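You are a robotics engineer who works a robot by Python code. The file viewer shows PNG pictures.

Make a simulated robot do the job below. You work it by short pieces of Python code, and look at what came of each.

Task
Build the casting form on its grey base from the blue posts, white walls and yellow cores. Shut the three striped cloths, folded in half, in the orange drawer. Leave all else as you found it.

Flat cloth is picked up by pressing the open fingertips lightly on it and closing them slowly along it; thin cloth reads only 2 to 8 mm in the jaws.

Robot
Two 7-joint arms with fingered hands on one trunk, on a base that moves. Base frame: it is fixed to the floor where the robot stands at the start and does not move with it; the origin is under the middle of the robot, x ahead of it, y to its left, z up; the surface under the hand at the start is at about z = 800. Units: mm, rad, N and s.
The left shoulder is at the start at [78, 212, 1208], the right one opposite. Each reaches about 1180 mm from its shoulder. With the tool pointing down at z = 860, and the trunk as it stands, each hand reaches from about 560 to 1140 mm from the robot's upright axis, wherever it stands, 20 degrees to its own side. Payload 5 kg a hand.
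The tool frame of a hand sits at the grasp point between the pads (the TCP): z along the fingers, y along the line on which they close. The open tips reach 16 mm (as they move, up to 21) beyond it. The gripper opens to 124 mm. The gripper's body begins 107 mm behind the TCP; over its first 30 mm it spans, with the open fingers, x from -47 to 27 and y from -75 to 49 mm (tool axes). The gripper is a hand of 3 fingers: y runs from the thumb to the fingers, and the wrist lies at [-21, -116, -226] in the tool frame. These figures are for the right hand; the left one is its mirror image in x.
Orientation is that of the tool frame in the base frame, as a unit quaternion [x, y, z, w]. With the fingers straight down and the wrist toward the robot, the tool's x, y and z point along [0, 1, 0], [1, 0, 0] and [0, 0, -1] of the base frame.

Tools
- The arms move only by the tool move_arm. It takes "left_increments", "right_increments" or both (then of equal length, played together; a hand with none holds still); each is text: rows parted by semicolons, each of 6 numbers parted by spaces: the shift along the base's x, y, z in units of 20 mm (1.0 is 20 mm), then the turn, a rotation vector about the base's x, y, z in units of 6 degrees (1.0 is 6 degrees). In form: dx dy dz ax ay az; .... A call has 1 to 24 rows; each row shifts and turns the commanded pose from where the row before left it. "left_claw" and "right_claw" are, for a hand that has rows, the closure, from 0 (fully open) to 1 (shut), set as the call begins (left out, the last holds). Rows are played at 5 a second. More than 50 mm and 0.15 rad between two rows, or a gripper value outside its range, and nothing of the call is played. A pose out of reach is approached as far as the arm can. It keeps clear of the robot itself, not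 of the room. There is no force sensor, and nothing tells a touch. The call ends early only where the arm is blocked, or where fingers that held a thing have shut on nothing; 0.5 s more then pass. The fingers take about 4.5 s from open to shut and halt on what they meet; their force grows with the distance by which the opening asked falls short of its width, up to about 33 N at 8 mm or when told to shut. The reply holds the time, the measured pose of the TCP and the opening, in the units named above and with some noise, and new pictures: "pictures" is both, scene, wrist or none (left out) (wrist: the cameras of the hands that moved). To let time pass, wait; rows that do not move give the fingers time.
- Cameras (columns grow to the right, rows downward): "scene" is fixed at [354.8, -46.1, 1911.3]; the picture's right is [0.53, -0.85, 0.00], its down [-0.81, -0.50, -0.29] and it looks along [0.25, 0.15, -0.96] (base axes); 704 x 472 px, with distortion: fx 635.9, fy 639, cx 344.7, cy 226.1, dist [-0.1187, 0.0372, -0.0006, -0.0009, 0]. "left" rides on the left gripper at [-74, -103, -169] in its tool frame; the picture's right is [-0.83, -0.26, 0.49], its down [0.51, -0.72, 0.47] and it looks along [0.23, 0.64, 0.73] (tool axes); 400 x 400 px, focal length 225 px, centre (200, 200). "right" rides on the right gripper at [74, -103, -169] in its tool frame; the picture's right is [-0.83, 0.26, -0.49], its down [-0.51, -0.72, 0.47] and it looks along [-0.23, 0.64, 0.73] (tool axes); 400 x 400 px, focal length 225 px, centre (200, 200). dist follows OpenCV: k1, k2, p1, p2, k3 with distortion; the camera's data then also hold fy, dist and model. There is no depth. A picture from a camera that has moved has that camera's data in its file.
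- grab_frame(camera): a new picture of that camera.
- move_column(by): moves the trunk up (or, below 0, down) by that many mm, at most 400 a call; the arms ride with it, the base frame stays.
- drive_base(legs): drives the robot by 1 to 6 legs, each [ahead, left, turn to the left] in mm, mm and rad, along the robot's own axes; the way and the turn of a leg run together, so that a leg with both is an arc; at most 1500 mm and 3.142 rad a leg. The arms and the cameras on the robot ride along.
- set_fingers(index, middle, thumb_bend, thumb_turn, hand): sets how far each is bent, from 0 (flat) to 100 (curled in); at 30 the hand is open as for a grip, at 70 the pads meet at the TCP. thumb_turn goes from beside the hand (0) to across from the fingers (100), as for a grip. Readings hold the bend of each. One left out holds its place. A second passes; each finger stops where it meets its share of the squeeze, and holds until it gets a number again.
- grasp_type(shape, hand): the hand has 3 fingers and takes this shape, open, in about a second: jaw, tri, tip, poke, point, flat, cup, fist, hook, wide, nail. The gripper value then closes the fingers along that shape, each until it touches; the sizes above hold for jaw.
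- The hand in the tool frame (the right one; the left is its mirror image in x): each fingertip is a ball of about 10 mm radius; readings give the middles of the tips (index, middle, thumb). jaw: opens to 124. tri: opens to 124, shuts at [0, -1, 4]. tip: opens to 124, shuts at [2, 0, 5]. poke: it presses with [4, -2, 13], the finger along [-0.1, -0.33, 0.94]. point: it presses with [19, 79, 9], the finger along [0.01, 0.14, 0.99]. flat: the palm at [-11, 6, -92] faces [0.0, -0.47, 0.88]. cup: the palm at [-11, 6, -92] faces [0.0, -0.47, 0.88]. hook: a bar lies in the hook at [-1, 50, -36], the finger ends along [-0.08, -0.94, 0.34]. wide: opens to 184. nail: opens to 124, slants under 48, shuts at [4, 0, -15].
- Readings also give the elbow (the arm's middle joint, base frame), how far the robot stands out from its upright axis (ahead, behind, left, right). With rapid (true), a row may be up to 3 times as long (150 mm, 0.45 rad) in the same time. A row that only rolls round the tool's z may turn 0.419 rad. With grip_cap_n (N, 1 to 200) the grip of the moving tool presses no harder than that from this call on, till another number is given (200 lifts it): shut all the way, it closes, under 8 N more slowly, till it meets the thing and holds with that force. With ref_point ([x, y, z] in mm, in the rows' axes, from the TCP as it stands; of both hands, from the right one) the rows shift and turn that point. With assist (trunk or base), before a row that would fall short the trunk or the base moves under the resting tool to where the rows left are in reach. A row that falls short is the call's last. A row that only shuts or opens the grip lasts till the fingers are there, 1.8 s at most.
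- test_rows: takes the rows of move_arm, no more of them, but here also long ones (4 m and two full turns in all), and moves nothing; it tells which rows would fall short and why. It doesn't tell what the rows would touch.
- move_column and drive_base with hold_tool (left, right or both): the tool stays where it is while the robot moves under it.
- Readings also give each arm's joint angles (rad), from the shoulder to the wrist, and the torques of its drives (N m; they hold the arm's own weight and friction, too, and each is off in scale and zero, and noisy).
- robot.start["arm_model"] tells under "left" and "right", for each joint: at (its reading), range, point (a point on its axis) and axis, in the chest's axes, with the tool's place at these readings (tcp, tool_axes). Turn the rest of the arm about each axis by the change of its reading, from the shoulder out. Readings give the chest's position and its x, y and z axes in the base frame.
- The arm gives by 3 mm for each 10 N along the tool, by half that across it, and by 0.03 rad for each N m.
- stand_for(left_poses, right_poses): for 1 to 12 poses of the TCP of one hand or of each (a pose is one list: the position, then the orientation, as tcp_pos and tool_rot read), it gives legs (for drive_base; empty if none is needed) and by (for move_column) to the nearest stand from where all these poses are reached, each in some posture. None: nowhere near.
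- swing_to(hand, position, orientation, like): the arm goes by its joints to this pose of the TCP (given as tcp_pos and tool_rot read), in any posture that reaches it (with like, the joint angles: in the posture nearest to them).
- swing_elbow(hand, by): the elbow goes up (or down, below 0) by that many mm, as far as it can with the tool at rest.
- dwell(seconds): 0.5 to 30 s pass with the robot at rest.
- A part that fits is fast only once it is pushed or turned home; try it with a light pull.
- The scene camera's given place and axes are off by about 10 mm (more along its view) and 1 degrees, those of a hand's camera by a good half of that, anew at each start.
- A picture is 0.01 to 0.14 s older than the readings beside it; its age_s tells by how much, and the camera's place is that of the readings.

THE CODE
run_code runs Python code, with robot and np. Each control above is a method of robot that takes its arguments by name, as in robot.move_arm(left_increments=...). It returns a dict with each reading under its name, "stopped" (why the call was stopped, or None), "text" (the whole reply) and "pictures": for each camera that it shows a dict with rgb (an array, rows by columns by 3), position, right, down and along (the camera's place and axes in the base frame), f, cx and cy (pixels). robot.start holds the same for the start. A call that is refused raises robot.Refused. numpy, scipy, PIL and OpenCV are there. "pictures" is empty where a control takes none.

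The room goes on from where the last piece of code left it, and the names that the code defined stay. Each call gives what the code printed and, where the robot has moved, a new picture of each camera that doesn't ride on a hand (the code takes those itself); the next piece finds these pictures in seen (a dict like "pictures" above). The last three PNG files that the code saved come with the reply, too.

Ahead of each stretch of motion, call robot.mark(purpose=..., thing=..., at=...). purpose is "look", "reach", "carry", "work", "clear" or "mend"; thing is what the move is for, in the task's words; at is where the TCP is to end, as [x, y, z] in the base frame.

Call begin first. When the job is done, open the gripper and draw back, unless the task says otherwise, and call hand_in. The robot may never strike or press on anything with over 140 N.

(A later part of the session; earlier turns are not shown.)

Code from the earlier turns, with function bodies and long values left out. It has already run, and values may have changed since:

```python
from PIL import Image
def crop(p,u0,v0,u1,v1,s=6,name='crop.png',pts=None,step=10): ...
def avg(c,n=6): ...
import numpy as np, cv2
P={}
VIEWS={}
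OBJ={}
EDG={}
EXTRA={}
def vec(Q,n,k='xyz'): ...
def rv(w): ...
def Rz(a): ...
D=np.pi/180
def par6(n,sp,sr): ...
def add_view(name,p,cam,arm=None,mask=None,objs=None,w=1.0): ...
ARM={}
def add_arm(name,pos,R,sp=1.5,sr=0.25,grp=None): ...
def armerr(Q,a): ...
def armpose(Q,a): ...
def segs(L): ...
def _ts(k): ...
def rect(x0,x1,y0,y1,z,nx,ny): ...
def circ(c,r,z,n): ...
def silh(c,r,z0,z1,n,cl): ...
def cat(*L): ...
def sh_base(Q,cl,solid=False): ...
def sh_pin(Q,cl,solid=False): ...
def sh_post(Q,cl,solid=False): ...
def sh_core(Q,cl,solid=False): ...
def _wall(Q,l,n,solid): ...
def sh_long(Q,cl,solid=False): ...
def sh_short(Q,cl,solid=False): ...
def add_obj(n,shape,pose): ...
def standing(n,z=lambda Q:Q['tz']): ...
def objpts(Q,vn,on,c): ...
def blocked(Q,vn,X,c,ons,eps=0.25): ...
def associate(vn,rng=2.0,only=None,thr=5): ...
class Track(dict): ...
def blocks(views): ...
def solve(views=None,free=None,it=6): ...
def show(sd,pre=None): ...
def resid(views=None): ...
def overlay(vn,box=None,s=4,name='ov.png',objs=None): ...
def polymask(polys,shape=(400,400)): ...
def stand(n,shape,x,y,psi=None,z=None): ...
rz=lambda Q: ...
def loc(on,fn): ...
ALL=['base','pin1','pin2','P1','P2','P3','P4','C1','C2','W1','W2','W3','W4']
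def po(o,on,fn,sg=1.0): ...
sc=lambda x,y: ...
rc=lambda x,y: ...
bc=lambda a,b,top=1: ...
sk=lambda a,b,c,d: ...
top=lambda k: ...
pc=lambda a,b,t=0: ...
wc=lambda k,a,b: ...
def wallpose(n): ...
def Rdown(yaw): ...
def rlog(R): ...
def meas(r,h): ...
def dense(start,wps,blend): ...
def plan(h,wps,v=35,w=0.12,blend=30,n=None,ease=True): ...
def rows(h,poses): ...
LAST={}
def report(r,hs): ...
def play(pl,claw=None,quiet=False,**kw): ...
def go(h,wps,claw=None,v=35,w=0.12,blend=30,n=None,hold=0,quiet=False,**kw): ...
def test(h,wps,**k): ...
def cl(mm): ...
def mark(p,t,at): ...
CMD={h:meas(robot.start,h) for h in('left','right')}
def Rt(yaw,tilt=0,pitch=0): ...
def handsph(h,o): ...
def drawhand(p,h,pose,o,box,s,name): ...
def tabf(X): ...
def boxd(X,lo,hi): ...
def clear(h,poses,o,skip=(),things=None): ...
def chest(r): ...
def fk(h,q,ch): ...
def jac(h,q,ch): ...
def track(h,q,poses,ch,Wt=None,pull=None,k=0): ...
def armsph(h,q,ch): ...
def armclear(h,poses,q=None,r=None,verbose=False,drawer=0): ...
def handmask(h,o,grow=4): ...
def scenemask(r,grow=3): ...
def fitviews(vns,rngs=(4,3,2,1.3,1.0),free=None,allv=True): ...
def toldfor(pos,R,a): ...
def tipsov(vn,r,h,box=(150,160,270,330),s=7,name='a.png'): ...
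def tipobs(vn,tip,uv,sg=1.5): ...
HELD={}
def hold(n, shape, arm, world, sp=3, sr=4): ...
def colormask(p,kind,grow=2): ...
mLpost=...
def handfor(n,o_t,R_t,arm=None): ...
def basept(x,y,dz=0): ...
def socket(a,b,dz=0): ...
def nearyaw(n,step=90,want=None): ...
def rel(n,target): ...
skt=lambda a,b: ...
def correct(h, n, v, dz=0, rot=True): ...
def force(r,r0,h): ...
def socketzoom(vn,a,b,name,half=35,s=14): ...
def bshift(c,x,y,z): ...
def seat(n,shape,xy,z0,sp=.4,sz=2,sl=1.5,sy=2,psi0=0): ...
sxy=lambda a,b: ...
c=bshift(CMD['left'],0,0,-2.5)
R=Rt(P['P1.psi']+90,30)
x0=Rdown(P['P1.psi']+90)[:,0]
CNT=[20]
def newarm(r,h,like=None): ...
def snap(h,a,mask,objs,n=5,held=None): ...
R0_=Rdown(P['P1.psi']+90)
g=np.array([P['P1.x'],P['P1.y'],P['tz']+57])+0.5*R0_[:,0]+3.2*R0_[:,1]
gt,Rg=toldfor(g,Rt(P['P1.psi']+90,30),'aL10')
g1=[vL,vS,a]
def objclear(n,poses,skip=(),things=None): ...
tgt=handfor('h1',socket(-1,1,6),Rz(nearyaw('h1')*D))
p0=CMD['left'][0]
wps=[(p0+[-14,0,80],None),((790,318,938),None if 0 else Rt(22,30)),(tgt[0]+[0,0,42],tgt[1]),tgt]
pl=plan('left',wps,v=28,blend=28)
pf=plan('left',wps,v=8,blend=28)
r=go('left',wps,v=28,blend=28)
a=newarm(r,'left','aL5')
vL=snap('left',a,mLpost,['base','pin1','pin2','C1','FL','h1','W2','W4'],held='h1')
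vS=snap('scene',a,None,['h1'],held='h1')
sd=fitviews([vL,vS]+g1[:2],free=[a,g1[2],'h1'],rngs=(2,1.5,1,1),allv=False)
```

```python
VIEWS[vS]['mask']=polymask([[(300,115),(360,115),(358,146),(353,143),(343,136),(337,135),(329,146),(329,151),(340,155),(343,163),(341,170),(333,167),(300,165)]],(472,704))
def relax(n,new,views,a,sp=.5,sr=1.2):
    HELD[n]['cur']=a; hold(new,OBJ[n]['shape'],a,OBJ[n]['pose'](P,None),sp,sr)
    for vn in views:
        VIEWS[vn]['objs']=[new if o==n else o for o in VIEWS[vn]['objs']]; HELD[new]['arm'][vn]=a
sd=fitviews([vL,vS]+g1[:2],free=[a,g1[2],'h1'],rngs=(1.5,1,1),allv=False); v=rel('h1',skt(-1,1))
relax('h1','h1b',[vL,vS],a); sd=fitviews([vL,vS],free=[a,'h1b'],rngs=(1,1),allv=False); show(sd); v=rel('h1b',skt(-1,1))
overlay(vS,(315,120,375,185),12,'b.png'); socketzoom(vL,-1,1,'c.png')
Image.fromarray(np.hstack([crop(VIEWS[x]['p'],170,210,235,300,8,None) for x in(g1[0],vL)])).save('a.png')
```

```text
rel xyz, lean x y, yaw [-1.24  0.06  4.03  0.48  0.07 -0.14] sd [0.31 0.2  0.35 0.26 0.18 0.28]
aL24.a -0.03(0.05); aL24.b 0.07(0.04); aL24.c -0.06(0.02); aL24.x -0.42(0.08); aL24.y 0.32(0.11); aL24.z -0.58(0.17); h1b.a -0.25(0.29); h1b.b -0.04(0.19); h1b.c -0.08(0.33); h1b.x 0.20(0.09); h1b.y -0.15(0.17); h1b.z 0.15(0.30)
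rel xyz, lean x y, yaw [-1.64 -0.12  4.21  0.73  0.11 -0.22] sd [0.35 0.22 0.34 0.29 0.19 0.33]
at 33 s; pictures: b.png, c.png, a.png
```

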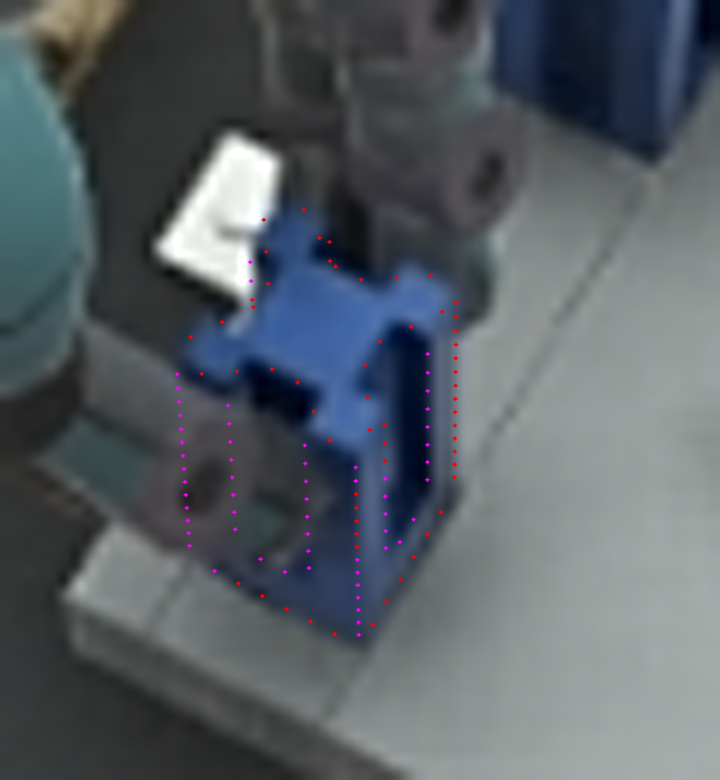

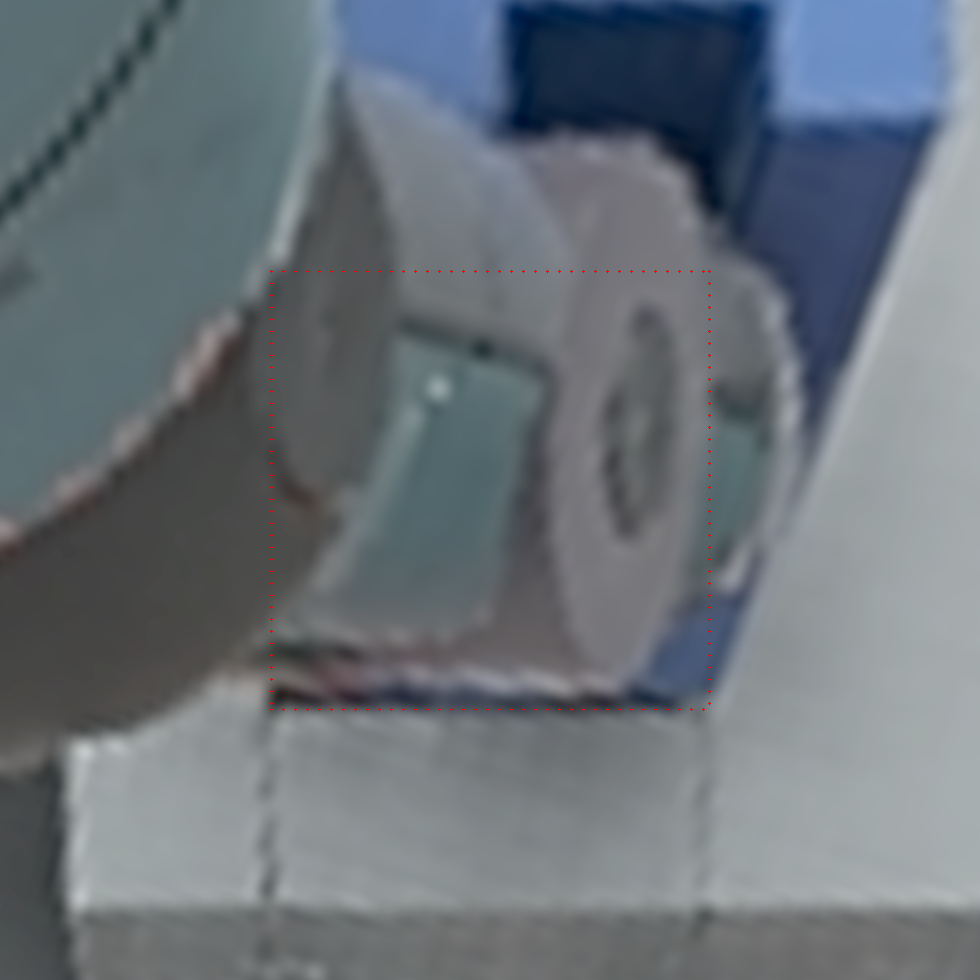

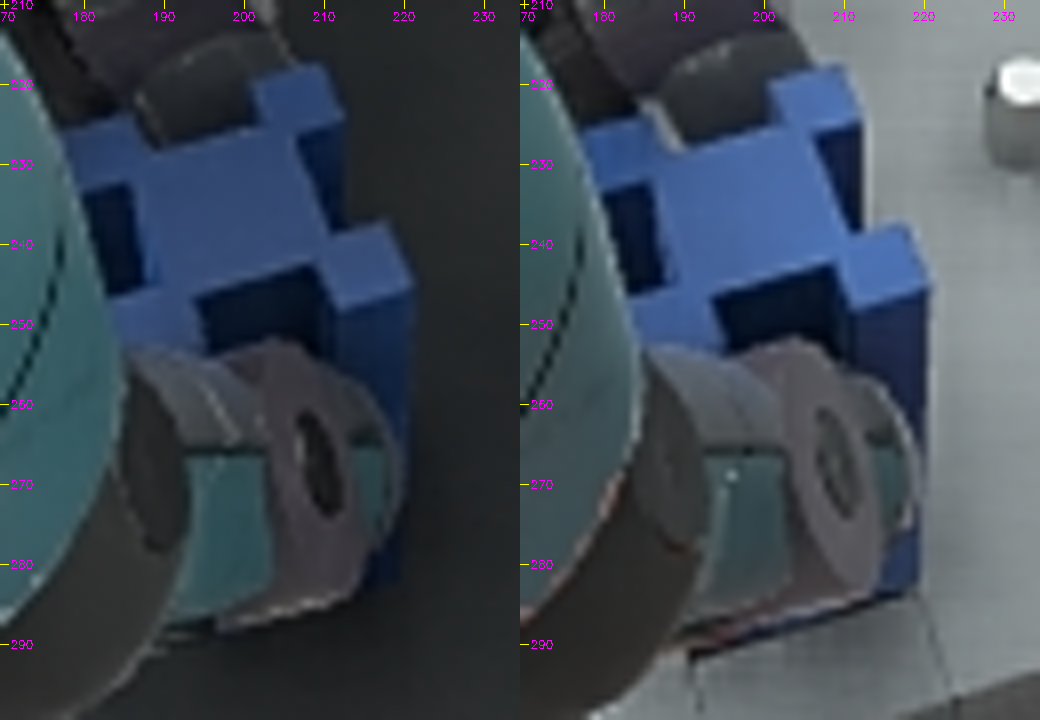

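```python
def press_in(h,n,v,depth,thing,first=7,thr=4.8,over=9,pull=2.6,cmdfix=(0,0)):
    r0=LAST['r']; zrim=meas(r0,h)[0][2]-v[2]
    a=correct(h,n,v,0); a=bshift(a,cmdfix[0],cmdfix[1],0); a=(np.r_[a[0][:2],meas(r0,h)[0][2]],a[1])
    mark('work',thing,[*a[0][:2],zrim-depth])
    tot=v[2]+first; ks=[min(1.0,v[2]*.3),max(v[2]-1.2,v[2]*.5)]+list(np.linspace(v[2]+1,tot,3))
    r=play({h:[bshift(a,0,0,-k) for k in ks]}); e=meas(r,h)[0][2]-CMD[h][0][2]; print('in',zrim-meas(r,h)[0][2],'F',force(r,r0,h))
    INS.update(zrim=zrim,r0=r0)
    if e>thr: print('NOT IN'); return False
    return home(h,depth,over,pull)
INS={}
def home(h,depth,over=9,pull=2.6):
    zrim,r0=INS['zrim'],INS['r0']; c=CMD[h]; tot=c[0][2]-(zrim-depth-over); n=max(2,int(np.ceil(tot/4)))
    r=play({h:[bshift(c,0,0,-k) for k in np.linspace(0,tot,n+1)[1:]]}); d=zrim-meas(r,h)[0][2]; print('in',d,'F',force(r,r0,h))
    if d<depth-.6: print('NOT HOME'); return False
    if pull:
        c=CMD[h]; up=meas(r,h)[0][2]+pull-c[0][2]
        r=play({h:[bshift(c,0,0,up*k) for k in(.35,.75,1)]}); print('pull: in',zrim-meas(r,h)[0][2],'F',force(r,r0,h))
    return True
ok=press_in('left','h1b',np.array([-1.4,0,4.1,.5,.1,-.2]),14.5,'blue post',cmdfix=(-.3,0))
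a=newarm(LAST['r'],'left',a); seat('NL',sh_post,sxy(-1,1),-14.2)
vL2=snap('left',a,mLpost,['base','pin1','pin2','C1','NL','W4']); vS2=snap('scene',a,VIEWS[vS]['mask'],['NL'])
sd=fitviews([vL2,vS2],free=[a,'NL'],rngs=(2,1.5,1),allv=False); show(sd,['NL']); overlay(vS2,(315,120,375,185),12,'b.png')
```

```text
t=34.3 left pos [734.9 214.7 876.1] err [0.19 0.   1.9 ] rot [ 0.13 -0.01  0.14] w 19.8 elbow [197.9, 487.0, 996.0]
   q [0.599, 0.642, -0.396, 1.7, 0.834, -0.967, 0.574] tq [18.86, 13.47, 14.34, 7.98, -0.36, 0.52, 0.17] tips [[-6.6, 17.5, 4.4], [16.0, 18.4, 5.7], [-0.5, -21.6, 2.3]]
in 5.099999999999909 F [ 0.05 -0.33 -5.52]
t=35.8 left pos [734.9 215.1 865.6] err [0.19 0.4  7.9 ] rot [-0.04 -0.23 -0.05] w 20.5 elbow [196.0, 484.9, 992.9]
   q [0.592, 0.635, -0.4, 1.681, 0.836, -0.944, 0.559] tq [12.79, 13.86, 8.27, 4.08, -1.07, -1.12, -0.23] tips [[-6.4, 17.6, 4.8], [16.0, 18.4, 5.7], [-0.1, -22.8, 3.3]]
in 15.599999999999909 F [ -0.49  -1.03 -15.06]
t=36.6 left pos [735.1 214.9 866.6] err [ 0.39  0.2  -1.6 ] rot [0.13 0.15 0.1 ] w 20.1 elbow [197.0, 485.0, 993.1]
   q [0.595, 0.637, -0.4, 1.689, 0.829, -0.956, 0.569] tq [22.77, 13.34, 18.17, 10.65, -0.04, 1.47, 0.35] tips [[-5.9, 18.2, 4.0], [16.0, 18.4, 5.7], [1.0, -23.4, 3.6]]
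pull: in 14.599999999999909 F [-0.19  0.23  0.96]
NL.a -0.01(0.27); NL.b 0.13(0.33); NL.c -0.20(0.39); NL.x -0.11(0.36); NL.y 0.32(0.30); NL.z -0.23(0.44)
at 37 s; pictures: scene, b.png
```

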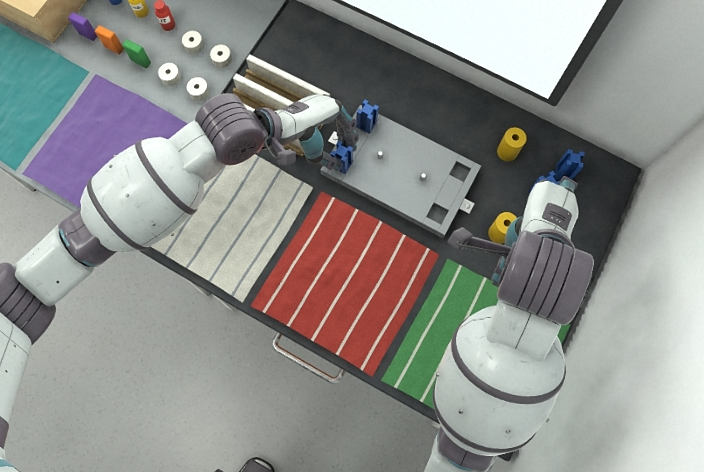

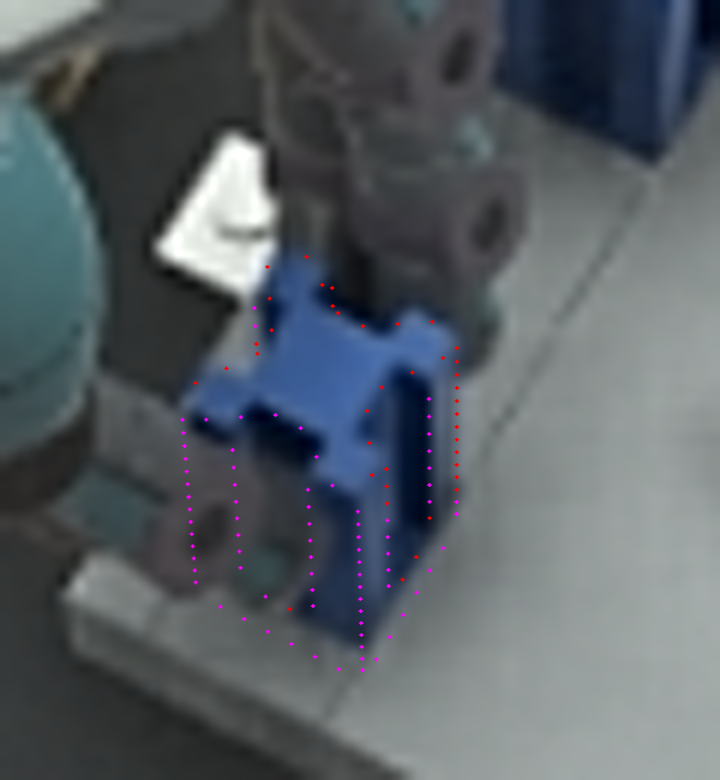

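```python
ALL.append('NL')
def sim(h,seq,o=54,skip=(),q=None):
    save=CMD[h]; 
    for name,wps in seq:
        pl=plan(h,wps,v=20,w=.1); print(name,clear(h,pl,o,skip),end=' '); q=armclear(h,pl,q); CMD[h]=pl[-1]
    CMD[h]=save; return q
def gp(on,yaw,tilt,z=57): R=Rt(yaw,tilt); return np.array([P[on+'.x'],P[on+'.y'],P['tz']+z]),R
def pre(g,k=50): return (g[0]-g[1][:,2]*k,g[1])
def up(g,k,dx=0,dy=0): return (g[0]+[dx,dy,k],g[1])
for (y4,t4,yi) in((21,0,2.86),(-69,-22,-87.1),(-69,-22,2.86)):
    print('---',y4,t4,yi); g=gp('P4',y4,t4); s_=(socket(1,-1,45),Rt(yi,t4))
    g3=gp('P3',-32.3,t4); s3=(socket(-1,-1,45),Rt(yi,t4))
    sim('right',[('P4',[pre(g,110),g]),('FR',[up(g,90,-10),up(s_,80),s_]),('P3',[pre(s_,70),pre(g3,70),g3]),('NR',[up(g3,80),up(s3,70),s3])],skip=['P4'])
```

```text
--- 21 0 2.86
P4 {'panel': 33, 'back': 4, 'rwall': 13, 'P3': 14} {'table': 131, 'rwall': -21, 'panel': 129, 'other': 276, 'qlim%': 20, '-ik': 0} elbow [ 405.09 -235.13 1052.63] q [ 1.07  0.06 -0.13  0.9   0.34 -1.1  -0.33]
FR {'panel': 6, 'back': 5, 'rwall': 13, 'base': 31, 'P3': 15, 'C1': 35} {'table': 125, 'rwall': -20, 'panel': 130, 'other': 130, 'qlim%': 27, '-ik': 0} elbow [ 315.56 -141.46  971.47] q [ 0.81 -0.13 -0.29  1.35 -0.12 -1.31  0.27]
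P3 {'base': 39, 'P3': 12, 'C1': 38} {'table': 128, 'rwall': 62, 'panel': 144, 'other': 130, 'qlim%': 27, '-ik': 0} elbow [ 346.17 -161.45  993.29] q [ 0.89 -0.09 -0.15  1.2  -0.41 -1.37  0.72]
NR {'base': 30, 'P3': 12} {'table': 105, 'rwall': 62, 'panel': 144, 'other': 102, 'qlim%': 29, '-ik': 0} elbow [ 242.46 -154.15  924.12] q [ 0.63 -0.1  -0.33  1.64 -0.14 -1.43  0.28]
--- -69 -22 -87.1
P4 {'table': 36, 'P3': 11} {'table': 131, 'rwall': 11, 'panel': 109, 'other': 233, 'qlim%': 20, '-ik': 0} elbow [ 369.25 -126.96 1022.21] q [ 0.97 -0.18 -0.01  1.   -0.69 -1.25  1.48]
FR {'base': 25, 'P3': 14} {'table': 151, 'rwall': 76, 'panel': 110, 'other': 37, 'qlim%': -4, '-ik': 0} elbow [ 307.74  -10.57 1015.  ] q [ 0.85 -0.42 -0.13  1.09 -0.98 -1.59  1.88]
P3 {'table': 36, 'base': 33, 'P3': 11, 'C2': 39} {'table': 106, 'rwall': 36, 'panel': 186, 'other': 37, 'qlim%': -4, '-ik': 0} elbow [ 299.21 -183.37  954.41] q [ 0.76 -0.06 -0.05  1.37 -0.15 -1.16  0.76]
NR {'base': 25, 'P3': 12} {'table': 108, 'rwall': 42, 'panel': 201, 'other': 21, 'qlim%': -5, '-ik': 0} elbow [220.16  -2.33 962.83] q [ 0.62 -0.44 -0.22  1.42 -1.04 -1.66  1.78]
--- -69 -22 2.86
P4 {'table': 36, 'P3': 11} {'table': 131, 'rwall': 11, 'panel': 109, 'other': 233, 'qlim%': 20, '-ik': 0} elbow [ 369.25 -126.96 1022.21] q [ 0.97 -0.18 -0.01  1.   -0.69 -1.25  1.48]
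FR {'base': 25, 'P3': 13, 'C1': 28} {'table': 110, 'rwall': 61, 'panel': 110, 'other': 169, 'qlim%': 21, '-ik': 0} elbow [ 301.34 -164.06  957.73] q [ 0.77 -0.09 -0.15  1.37  0.24 -1.21  0.25]
P3 {'table': 36, 'base': 33, 'P3': 11, 'C1': 30, 'C2': 39} {'table': 106, 'rwall': 44, 'panel': 194, 'other': 172, 'qlim%': 32, '-ik': 0} elbow [ 298.44 -171.26  954.93] q [ 0.76 -0.08 -0.01  1.37 -0.17 -1.16  0.73]
NR {'base': 24, 'P3': 12} {'table': 95, 'rwall': 54, 'panel': 201, 'other': 159, 'qlim%': 31, '-ik': 0} elbow [ 222.62 -170.48  912.92] q [ 0.58 -0.07 -0.18  1.66  0.21 -1.31  0.29]
at 37 s; pictures: none, as the robot has not moved
```

```python
c=bshift(CMD['left'],0,0,-1.8); CMD_l=CMD['left']; CMD['left']=c; plL=[c]*8+plan('left',[(c[0]-c[1][:,2]*62,None)],v=22); CMD['left']=CMD_l
y4=P['P4.psi']-90; g4=gp('P4',y4,-22); g4t=toldfor(*g4,'aR4')
wps=[(np.array([850,-135,990.]),Rt(-45,-14)),pre(g4t,95),pre(g4t,46)]
plR=plan('right',wps,v=30,blend=40); print(len(plL),len(plR),clear('right',plR+[g4t],56)); armclear('right',plR)
mark('reach','blue post',g4t[0])
r=play({'left':plL,'right':plR},{'left':cl(56),'right':cl(56)})
aL=newarm(r,'left',a); aR=newarm(r,'right','aR4')
mRopen=VIEWS['L3']['mask'][:,::-1].copy(); mRopen=np.roll(mRopen,(2,3),(0,1))
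vR=snap('right',aR,mRopen,['base','P3','P4','C1','C2']); vL=snap('left',aL,VIEWS['L3']['mask'],['base','pin1','pin2','C1','NL','FL','W4'])
sd=fitviews([vR,vL]); show(sd,[aR,'gR','cam_right','P4','P3','NL','t9']); overlay(vR,None,2,'a.png');overlay(vL,None,2,'b.png'); tipsov(vR,r,'right',(130,160,250,330),6,'c.png')
```

```text
13 14 {'table': 36, 'P3': 12, 'P4': 11}
{'table': 131, 'rwall': 12, 'panel': 124, 'other': 235, 'qlim%': 20, '-ik': 0} elbow [ 360.6  -125.3  1013.89] q [ 0.94 -0.18 -0.01  1.14 -0.67 -1.34  1.41]
time_s: 38.2
left_tcp_pos: [735.0, 215.2, 863.2]
left_tool_rot: [0.677, 0.694, -0.162, 0.186]
left_grip_width: 55.1
left_shape: jaw
left_bend: [52.0, 52.0, 53.0, 100.0]
left_fingertips: [[-7.7, 37.1, 5.3], [15.1, 38.3, 4.4], [0.2, -38.7, 3.2]]
left_joint angles: [0.593, 0.635, -0.4, 1.688, 0.829, -0.953, 0.567]
left_joint torques: [22.17, 13.51, 17.42, 10.39, 0.09, 1.41, 0.39]
left_elbow: [195.9, 483.8, 992.0]
right_tcp_pos: [771.9, -119.4, 1013.8]
right_tool_rot: [0.825, 0.562, 0.05, -0.032]
right_grip_width: 45.5
right_shape: jaw
right_bend: [61.0, 55.0, 60.0, 100.0]
right_fingertips: [[7.8,
t=38.2 left pos [735.  215.2 863.2] err [  2.7  -29.08 -57.63] rot [0.05 0.07 0.12] w 55.1 elbow [195.9, 483.8, 992.0]
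   q [0.593, 0.635, -0.4, 1.688, 0.829, -0.953, 0.567] tq [22.17, 13.51, 17.42, 10.39, 0.09, 1.41, 0.39] tips [[-7.7, 37.1, 5.3], [15.1, 38.3, 4.4], [0.2, -38.7, 3.2]]
t=38.2 right pos [ 771.9 -119.4 1013.8] err [-158.81   33.08  112.85] rot [-11.19  10.8   47.37] w 45.5 elbow [318.2, -256.9, 968.9]
   q [0.815, 0.117, -0.297, 1.789, -0.037, -1.724, 0.67] tq [33.15, 3.33, 4.46, 17.49, -1.12, 1.81, -0.34] tips [[7.8, 24.9, 2.6], [-14.6, 34.5, 3.8], [2.0, -17.3, -0.6]]
STOPPED stopped in row 6 (right hand): the arm was blocked; the commanded pose is now the measured one
NL.a 0.16(0.21); NL.b 0.12(0.31); NL.c -0.35(0.32); NL.x 0.02(0.33); NL.y 0.56(0.24); NL.z -0.58(0.43); P3.psi -32.17(0.29); P3.x 882.53(1.92); P3.y -127.66(1.81); P4.psi 20.80(0.47); P4.x 947.04(1.99); P4.y -147.51(1.87); aR31.a 0.09(0.15); aR31.b -0.09(0.15); aR31.c 0.02(0.13); aR31.x 0.31(0.89); aR31.y -0.74(0.91); aR31.z 0.42(0.79); cam_right.a -0.05(0.26); cam_right.b -0.16(0.26); cam_right.c -0.01(0.28); cam_right.x -1.78(1.73); cam_right.y 0.10(1.65); cam_right.z 4.21(2.32); gR.a -0.12(0.24); gR.b -0.13(0.24); gR.c -0.09(0.26); gR.x -0.07(1.72); gR.y -1.67(1.67); gR.z -0.53(1.70); t9.a 0.42(0.25); t9.b 0.41(0.31); t9.c -1.38(0.34); t9.x -0.06(0.35); t9.y -0.07(0.28); t9.z 0.66(0.34)
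at 39 s; pictures: scene, a.png, b.png, c.png
```

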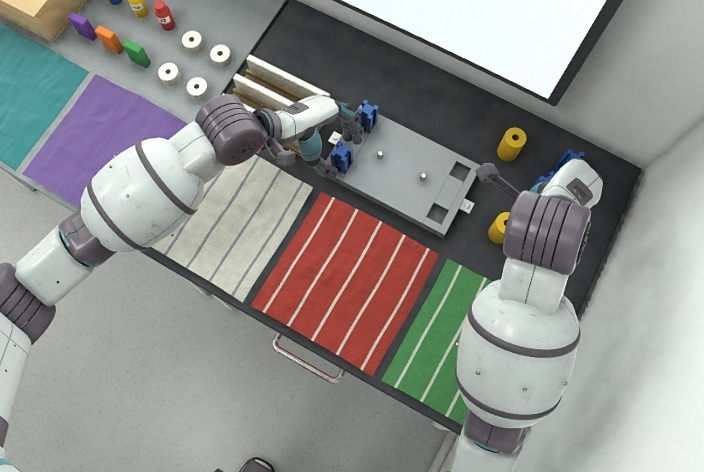

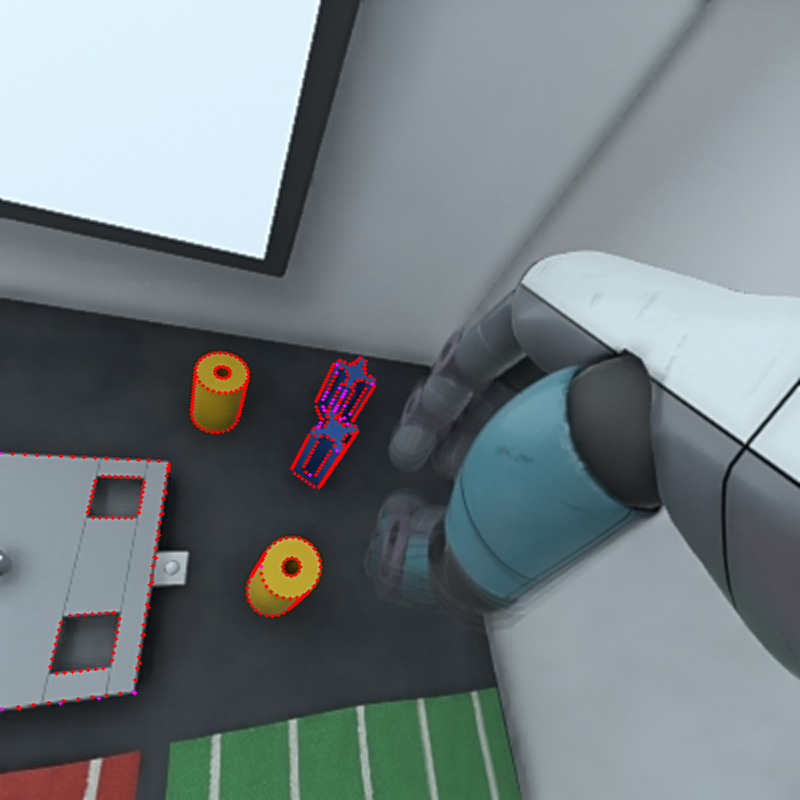

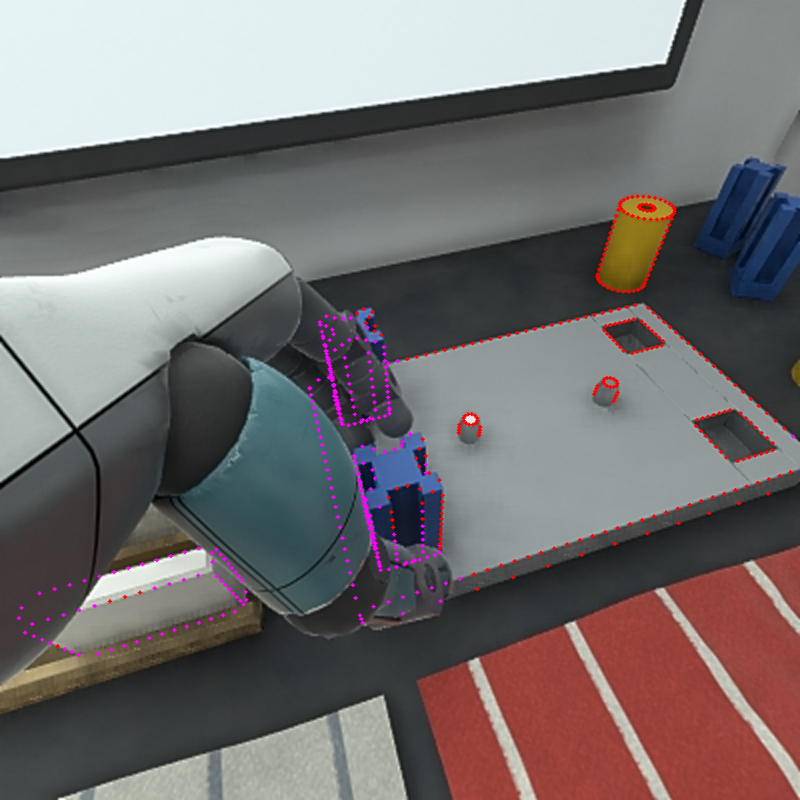

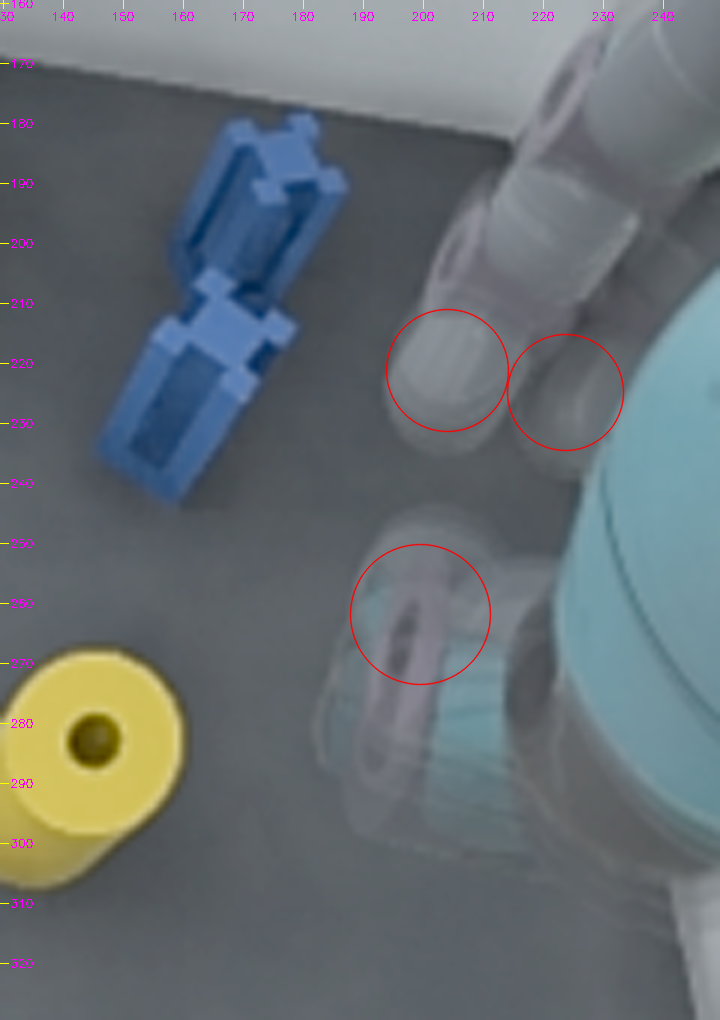

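```python
for h in CMD: CMD[h]=meas(r,h)
def track(h,q,poses,ch,ymin=300):
    q=np.array(q,float);out=[];sg=1 if h=='left' else -1
    for pos,Rr in poses:
        for it in range(10):
            J,p,R,Pp=jac(h,q,ch); e=np.r_[pos-p,rlog(Rr@R.T)]; Js=J.copy();Js[:3]/=500;e[:3]/=500
            Ji=Js.T@np.linalg.inv(Js@Js.T+1e-6*np.eye(6)); dq=Ji@e*(0.35 if it<4 else 1)
            ye=sg*(Pp[3]-ch[0])@ch[1][:,1]
            if ye<ymin and it<8:
                A=fk(h,q,ch)[3]; g=np.r_[[sg*np.cross(A[i],Pp[3]-Pp[i])@ch[1][:,1] for i in range(3)],np.zeros(4)]; ng=(np.eye(7)-Ji@Js)@g
                dq+=ng*min(12,(ymin-ye)*.7)/max(ng@g,1e3)
            q+=dq
        out.append((q.copy(),fk(h,q,ch)[2]))
    return out
c=CMD['left']; mark('clear','blue post',c[0]-c[1][:,2]*62)
r=go('left',[(c[0]-c[1][:,2]*62,None)],v=22)
mark('mend','room for the right elbow at the side wall',CMD['right'][0]+[0,170,0])
r=robot.drive_base(legs=[[0,170,0]],hold_tool='left'); LAST['r']=r; print(r['text'])
```

```text
t=40.8 left pos [732.5 244.  918.7] err [-0.1  -0.73  1.04] rot [0. 0. 0.] w 55.4 elbow [198.9, 510.0, 1014.0]
   q [0.618, 0.7, -0.358, 1.747, 0.897, -1.023, 0.578] tq [22.04, 15.02, 18.21, 9.55, -0.08, 1.39, 0.42] tips [[-7.7, 37.1, 5.3], [15.1, 38.3, 4.4], [0.2, -38.7, 3.2]]
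time_s: 44.7
left_tcp_pos: [731.4, 240.8, 919.1]
left_tool_rot: [0.676, 0.694, -0.161, 0.185]
left_grip_width: 55.4
left_shape: jaw
left_bend: [52.0, 52.0, 53.0, 100.0]
left_fingertips: [[-7.7, 37.1, 5.3], [15.1, 38.3, 4.4], [0.2, -38.7, 3.2]]
left_joint angles: [0.684, 0.466, -0.499, 1.801, 0.592, -1.129, 0.787]
left_joint torques: [23.26, 6.38, 14.88, 10.69, -0.27, 1.47, 0.41]
left_elbow: [243.1, 577.8, 971.0]
right_tcp_pos: [771.0, 47.7, 1013.7]
right_tool_rot: [0.824, 0.564, 0.051, -0.031]
right_grip_width: 55.4
right_shape: jaw
right_bend: [52.0, 52.0, 52.0, 100.0]
right_fingertips: [[7.7, 37.2, 4.7], [-14.9, 38.4, 5.7], [-0.3, -38.4, 4.5]]
right_joint angles: [0.815, 0.117, -0.297, 1.789, -0.038, -1.724, 0.668]
right_joint torques: [34.91, -1.04, 5.44, 16.9, -1.02, 1.73, -0.05]
right_elbow: [318.0, -91.1, 969.0]
trunk travel left (down, up): [-533.0, 31.0]
robot x, y, heading: [-0.6, 166.9, 0.003]
stands out: [840.0, 260.0, 510.0, 330.0]
chest position: [9.8, 166.4, 1354.6]
chest axes: [[0.9712, 0.0032, -0.2382], [-0.0034, 1.0, -0.0003], [0.2382, 0.0011, 0.9712]]
at 45 s; pictures: scene
```

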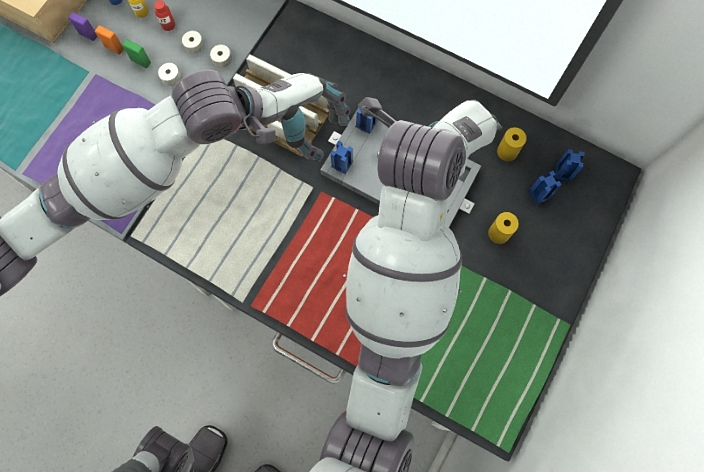

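```python
for h in CMD: CMD[h]=meas(r,h)
VIEWS[vR]['mask']=VIEWS[vR]['mask']|polymask([[(180,195),(240,195),(280,330),(180,330)]])
par6('gB',2,.2)
_ae=armerr
def armerr(Q,a):
    t=vec(Q,a); w=vec(Q,a,'abc'); g=ARM[a]['grp']
    if g: t=t+vec(Q,g); w=w+vec(Q,g,'abc')
    g=ARM[a].get('stand')
    if g: t=t+vec(Q,g); w=w+vec(Q,g,'abc')
    return t,rv(w*D)
STAND=['gB']
def newarm(r,h,like=None):
    CNT[0]+=1; a=f'a{h[0].upper()}{CNT[0]}'; add_arm(a,*meas(r,h),grp='g'+h[0].upper()); ARM[a]['stand']=STAND[0]
    if like:
        for c_ in 'xyzabc': P[a+'.'+c_]=P[like+'.'+c_]
    return a
aL=newarm(r,'left',aL); aR=newarm(r,'right',aR)
vR=snap('right',aR,mRopen,['base','pin1','pin2','FL','P3','P4','C1','C2']); vL=snap('left',aL,VIEWS['L3']['mask'],['base','pin1','pin2','C1','NL','FL','W4','W2'])
vS=snap('scene',None,scenemask(r,0),['base','FL','NL','C1','C2','P3','P4'])
sd=fitviews([vR,vL]); sd=fitviews([vS],rngs=(1,),free=['FL']); show(sd,[aR,aL,'gB','gR','cam_right','P4','P3','NL','t9']); overlay(vR,None,2,'a.png');overlay(vL,None,2,'b.png'); tipsov(vR,r,'right',(130,160,250,330),6,'c.png')
g=gp('P4',-69,-22); s_=(socket(1,-1,45),Rt(2.86,-22)); g3=gp('P3',-32.3,-22); s3=(socket(-1,-1,45),Rt(2.86,-22))
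sim('right',[('P4',[(np.array([870,-90,985.]),Rt(-55,-18)),pre(g,95),g]),('FR',[up(g,90,-10),up(s_,80),s_]),('P3',[pre(s_,70),pre(g3,70),g3]),('NR',[up(g3,80),up(s3,70),s3])],skip=['P4'])
```

```text
Traceback (most recent call last):
  File "code38", line 21, in <module>
    sd=fitviews([vR,vL]); sd=fitviews([vS],rngs=(1,),free=['FL']); show(sd,[aR,aL,'gB','gR','cam_right','P4','P3','NL','t9']); overlay(vR,None,2,'a.png');overlay(vL,None,2,'b.png'); tipsov(vR,r,'right',(130,160,250,330),6,'c.png')
                             ~~~~~~~~^^^^^^^^^^^^^^^^^^^^^^^^^^^^
  File "code13", line 41, in fitviews
    sd=solve(vns,free=free or [VIEWS[v]['arm'] for v in vns if VIEWS[v]['arm']],it=4)
ValueError: zero-size array to reduction operation maximum which has no identity
at 45 s; pictures: none, as the robot has not moved
```

```python
sd=fitviews([vS],rngs=(1,),free=['t9']); show(sd,[aR,aL,'gB','gR','cam_right','P4','P3','NL','t9']); overlay(vR,None,2,'a.png');overlay(vL,None,2,'b.png'); tipsov(vR,r,'right',(130,160,250,330),6,'c.png')
g=gp('P4',-69,-22); s_=(socket(1,-1,45),Rt(2.86,-22)); g3=gp('P3',-32.3,-22); s3=(socket(-1,-1,45),Rt(2.86,-22))
sim('right',[('P4',[(np.array([870,-90,985.]),Rt(-55,-18)),pre(g,95),g]),('FR',[up(g,90,-10),up(s_,80),s_]),('P3',[pre(s_,70),pre(g3,70),g3]),('NR',[up(g3,80),up(s3,70),s3])],skip=['P4'])
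```

```text
NL.a 0.06(0.16); NL.b -0.06(0.25); NL.c -0.34(0.24); NL.x 0.15(0.26); NL.y 0.36(0.18); NL.z -0.78(0.33); P3.psi -32.36(0.28); P3.x 882.48(1.88); P3.y -127.36(1.78); P4.psi 21.09(0.41); P4.x 947.03(1.95); P4.y -147.13(1.83); aL34.a 0.03(0.15); aL34.b -0.01(0.15); aL34.c -0.02(0.15); aL34.x -0.45(1.04); aL34.y 0.32(1.05); aL34.z -0.91(1.01); aR35.a -0.04(0.17); aR35.b 0.02(0.17); aR35.c -0.02(0.16); aR35.x 0.54(1.10); aR35.y -0.39(1.11); aR35.z 0.88(1.05); cam_right.a -0.05(0.25); cam_right.b -0.16(0.25); cam_right.c 0.01(0.28); cam_right.x -1.89(1.69); cam_right.y -0.14(1.62); cam_right.z 4.17(2.29); gB.a -0.01(0.14); gB.b 0.01(0.14); gB.c -0.02(0.14); gB.x 0.16(1.02); gB.y -0.11(1.02); gB.z -0.05(1.00); gR.a -0.11(0.24); gR.b -0.11(0.24); gR.c -0.08(0.26); gR.x 0.05(1.70); gR.y -1.80(1.66); gR.z -0.41(1.70); t9.a 0.72(0.17); t9.b 0.42(0.25); t9.c -0.81(0.25); t9.x 0.61(0.27); t9.y 0.10(0.19); t9.z -0.25(0.27)
P4 {'table': 36, 'P3': 11} {'table': 133, 'rwall': 91, 'panel': 108, 'other': 130, 'qlim%': 29, '-ik': 0} elbow [ 370.15 -132.46 1023.01] q [ 0.97  0.21 -0.3   1.05 -0.23 -1.27  1.53]
FR {'base': 25, 'P3': 13, 'C1': 28} {'table': 138, 'rwall': 12, 'panel': 109, 'other': 192, 'qlim%': 59, '-ik': 0} elbow [ 303.97 -206.65  990.65] q [ 0.82  0.38 -0.4   1.4   0.68 -1.1   0.38]
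P3 {'table': 36, 'base': 33, 'P3': 11, 'C1': 30, 'C2': 38} {'table': 131, 'rwall': -11, 'panel': 194, 'other': 200, 'qlim%': 78, '-ik': 0} elbow [ 295.66 -212.87  987.27] q [ 0.79  0.38 -0.28  1.35  0.27 -1.1   0.89]
NR {'base': 24, 'P3': 12} {'table': 128, 'rwall': -22, 'panel': 201, 'other': 184, 'qlim%': 74, '-ik': 0} elbow [ 228.52 -246.26  962.13] q [ 0.64  0.46 -0.37  1.69  0.66 -1.15  0.49]
at 45 s; pictures: a.png, b.png, c.png
```

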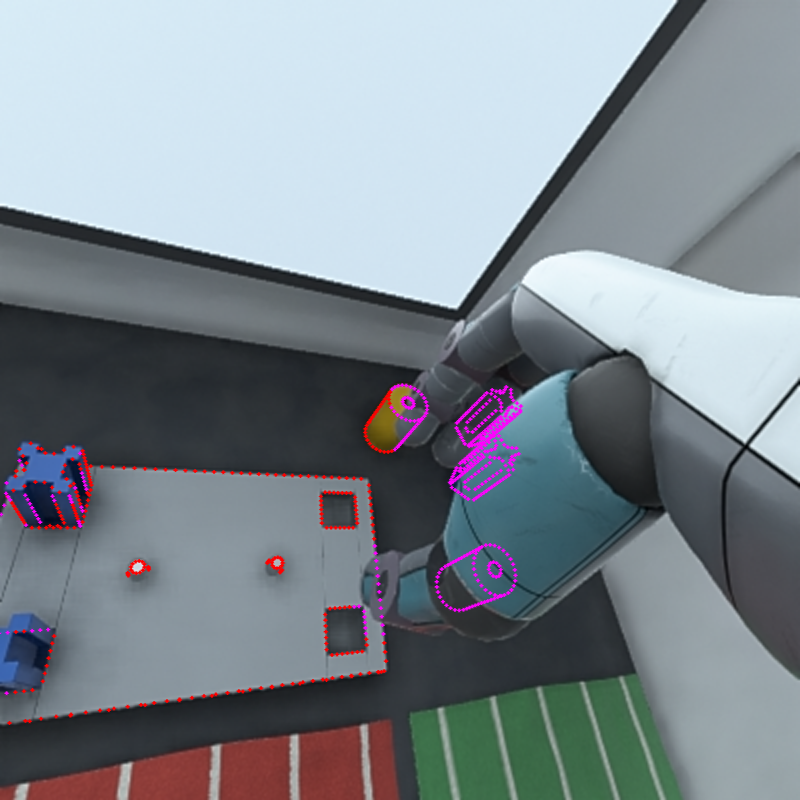

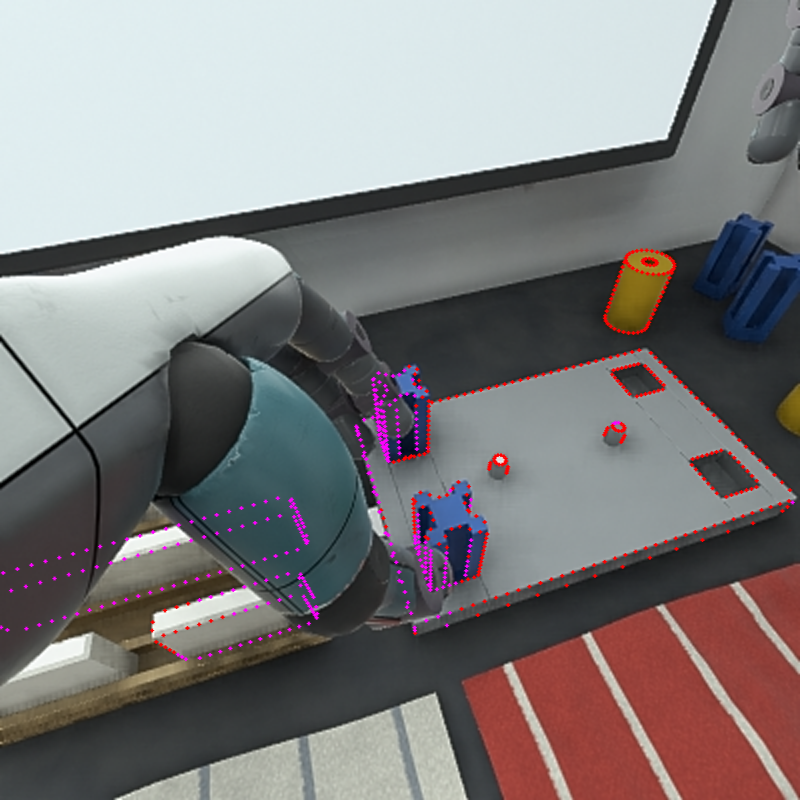

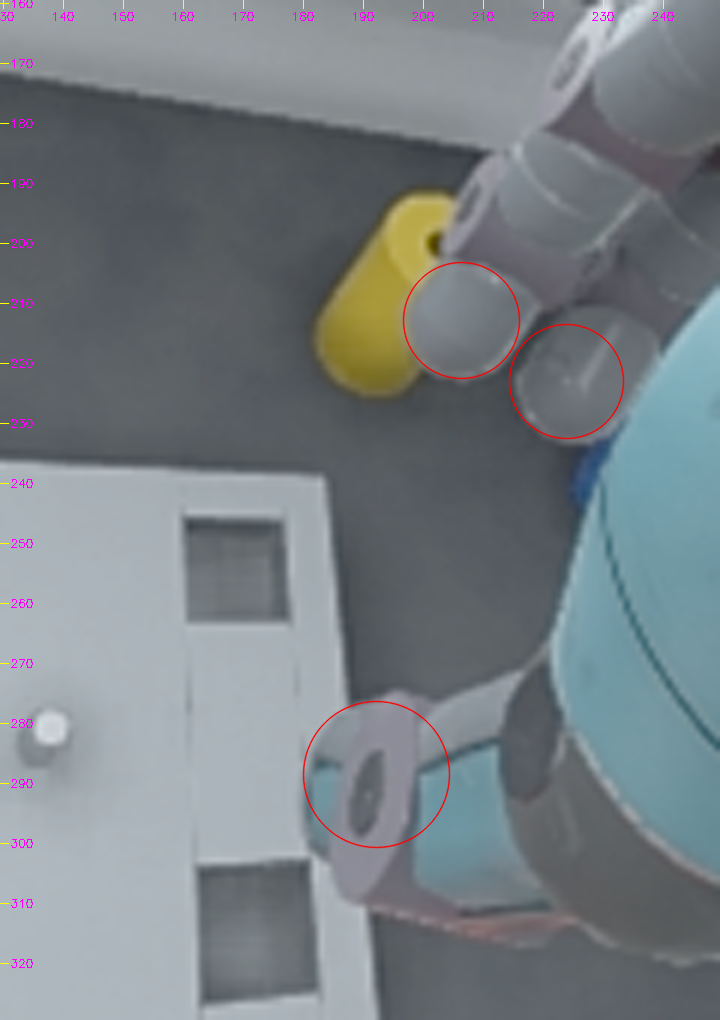

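```python
g=gp('P4',-69,-22); s_=(socket(1,-1,45),Rt(-87.14,-22)); g3=gp('P3',-32.3,18); s3=(socket(-1,-1,45),Rt(2.86,18))
sim('right',[('P4',[(np.array([870,-90,985.]),Rt(-55,-18)),pre(g,95),g]),('FR',[up(g,90,-10),up(s_,80),s_]),('P3',[pre(s_,70),pre(g3,70),g3]),('NR',[up(g3,80),up(s3,70),s3])],skip=['P4'])
```

```text
P4 {'table': 36, 'P3': 11} {'table': 133, 'rwall': 91, 'panel': 108, 'other': 130, 'qlim%': 29, '-ik': 0} elbow [ 370.15 -132.46 1023.01] q [ 0.97  0.21 -0.3   1.05 -0.23 -1.27  1.53]
FR {'base': 25, 'P3': 14} {'table': 151, 'rwall': 81, 'panel': 109, 'other': 75, 'qlim%': 10, '-ik': 0} elbow [ 371.57 -132.46 1024.5 ] q [ 1.    0.24 -0.81  1.33 -0.07 -1.82  2.18]
P3 {'panel': 30, 'table': 40, 'base': 33, 'P3': 11} {'table': 152, 'rwall': 17, 'panel': 96, 'other': 66, 'qlim%': 8, '-ik': 0} elbow [ 412.56 -214.33 1114.92] q [ 1.22  0.43 -1.02  1.08  0.27 -1.48  1.02]
NR {'base': 28, 'P3': 12} {'table': 207, 'rwall': -57, 'panel': 103, 'other': 86, 'qlim%': 41, '-ik': 0} elbow [ 347.57 -287.18 1083.84] q [ 1.08  0.6  -1.13  1.72  0.3  -1.45  0.84]
at 45 s; pictures: none, as the robot has not moved
```

```python
for y3,t3 in((-32.3,-22),(-32.3,-10),(-32.3,0),(-122.3,-22)):
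    g3=gp('P3',y3,t3); s3=(socket(-1,-1,45),Rt(-87.14,t3)); print('---',y3,t3)
    sim('right',[('P4',[(np.array([870,-90,985.]),Rt(-55,-18)),pre(g,95),g]),('FR',[up(g,90,-10),up(s_,80),s_]),('P3',[pre(s_,70),pre(g3,70),g3]),('NR',[up(g3,80),up(s3,70),s3])],skip=['P4'])
```

```text
--- -32.3 -22
P4 {'table': 36, 'P3': 11} {'table': 133, 'rwall': 91, 'panel': 108, 'other': 130, 'qlim%': 29, '-ik': 0} elbow [ 370.15 -132.46 1023.01] q [ 0.97  0.21 -0.3   1.05 -0.23 -1.27  1.53]
FR {'base': 25, 'P3': 14} {'table': 151, 'rwall': 81, 'panel': 109, 'other': 75, 'qlim%': 10, '-ik': 0} elbow [ 371.57 -132.46 1024.5 ] q [ 1.    0.24 -0.81  1.33 -0.07 -1.82  2.18]
P3 {'table': 36, 'base': 33, 'P3': 11, 'C2': 38} {'table': 152, 'rwall': -102, 'panel': 185, 'other': 66, 'qlim%': 10, '-ik': 0} elbow [ 315.28 -312.14 1071.42] q [ 0.97  0.65 -0.78  1.35  0.48 -0.97  1.25]
NR {'base': 25, 'P3': 12} {'table': 139, 'rwall': -92, 'panel': 201, 'other': 43, 'qlim%': -2, '-ik': 0} elbow [ 319.17 -177.65  990.71] q [ 0.86  0.34 -0.83  1.63 -0.08 -1.96  2.23]
--- -32.3 -10
P4 {'table': 36, 'P3': 11} {'table': 133, 'rwall': 91, 'panel': 108, 'other': 130, 'qlim%': 29, '-ik': 0} elbow [ 370.15 -132.46 1023.01] q [ 0.97  0.21 -0.3   1.05 -0.23 -1.27  1.53]
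FR {'base': 25, 'P3': 14} {'table': 151, 'rwall': 81, 'panel': 109, 'other': 75, 'qlim%': 10, '-ik': 0} elbow [ 371.57 -132.46 1024.5 ] q [ 1.    0.24 -0.81  1.33 -0.07 -1.82  2.18]
P3 {'table': 39, 'base': 33, 'P3': 11} {'table': 152, 'rwall': -73, 'panel': 169, 'other': 66, 'qlim%': 9, '-ik': 0} elbow [ 344.57 -289.41 1082.32] q [ 1.05  0.59 -0.84  1.3   0.41 -1.16  1.19]
NR {'base': 28, 'P3': 12} {'table': 148, 'rwall': -69, 'panel': 169, 'other': 51, 'qlim%': -13, '-ik': 0} elbow [ 350.03 -162.53 1012.28] q [ 0.95  0.3  -0.83  1.52  0.05 -2.06  2.12]
--- -32.3 0
P4 {'table': 36, 'P3': 11} {'table': 133, 'rwall': 91, 'panel': 108, 'other': 130, 'qlim%': 29, '-ik': 0} elbow [ 370.15 -132.46 1023.01] q [ 0.97  0.21 -0.3   1.05 -0.23 -1.27  1.53]
FR {'base': 25, 'P3': 14} {'table': 151, 'rwall': 81, 'panel': 109, 'other': 75, 'qlim%': 10, '-ik': 0} elbow [ 371.57 -132.46 1024.5 ] q [ 1.    0.24 -0.81  1.33 -0.07 -1.82  2.18]
P3 {'base': 33, 'P3': 12} {'table': 152, 'rwall': -45, 'panel': 144, 'other': 66, 'qlim%': 8, '-ik': 0} elbow [ 369.72 -266.44 1093.33] q [ 1.11  0.54 -0.9   1.24  0.36 -1.29  1.13]
NR {'base': 31, 'P3': 12} {'table': 156, 'rwall': -46, 'panel': 144, 'other': 69, 'qlim%': -21, '-ik': 0} elbow [ 372.74 -144.15 1029.11] q [ 1.01  0.27 -0.82  1.4   0.12 -2.14  2.02]
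--- -122.3 -22
P4 {'table': 36, 'P3': 11} {'table': 133, 'rwall': 91, 'panel': 108, 'other': 130, 'qlim%': 29, '-ik': 0} elbow [ 370.15 -132.46 1023.01] q [ 0.97  0.21 -0.3   1.05 -0.23 -1.27  1.53]
FR {'base': 25, 'P3': 14} {'table': 151, 'rwall': 81, 'panel': 109, 'other': 75, 'qlim%': 10, '-ik': 0} elbow [ 371.57 -132.46 1024.5 ] q [ 1.    0.24 -0.81  1.33 -0.07 -1.82  2.18]
P3 {'panel': 15, 'table': 36, 'base': 33, 'P3': 11, 'C1': 32} {'table': 152, 'rwall': 80, 'panel': 55, 'other': 66, 'qlim%': -3, '-ik': 0} elbow [ 449.21 -132.13 1133.41] q [ 1.3   0.25 -1.07  0.78  0.34 -1.83  2.66]
NR {'panel': 15, 'base': 25, 'P3': 12, 'C1': 34} {'table': 196, 'rwall': -8, 'panel': 55, 'other': 43, 'qlim%': -3, '-ik': 0} elbow [ 378.99 -237.15 1082.43] q [ 1.13  0.48 -1.23  1.63  0.31 -1.93  2.55]
at 45 s; pictures: none, as the robot has not moved
```

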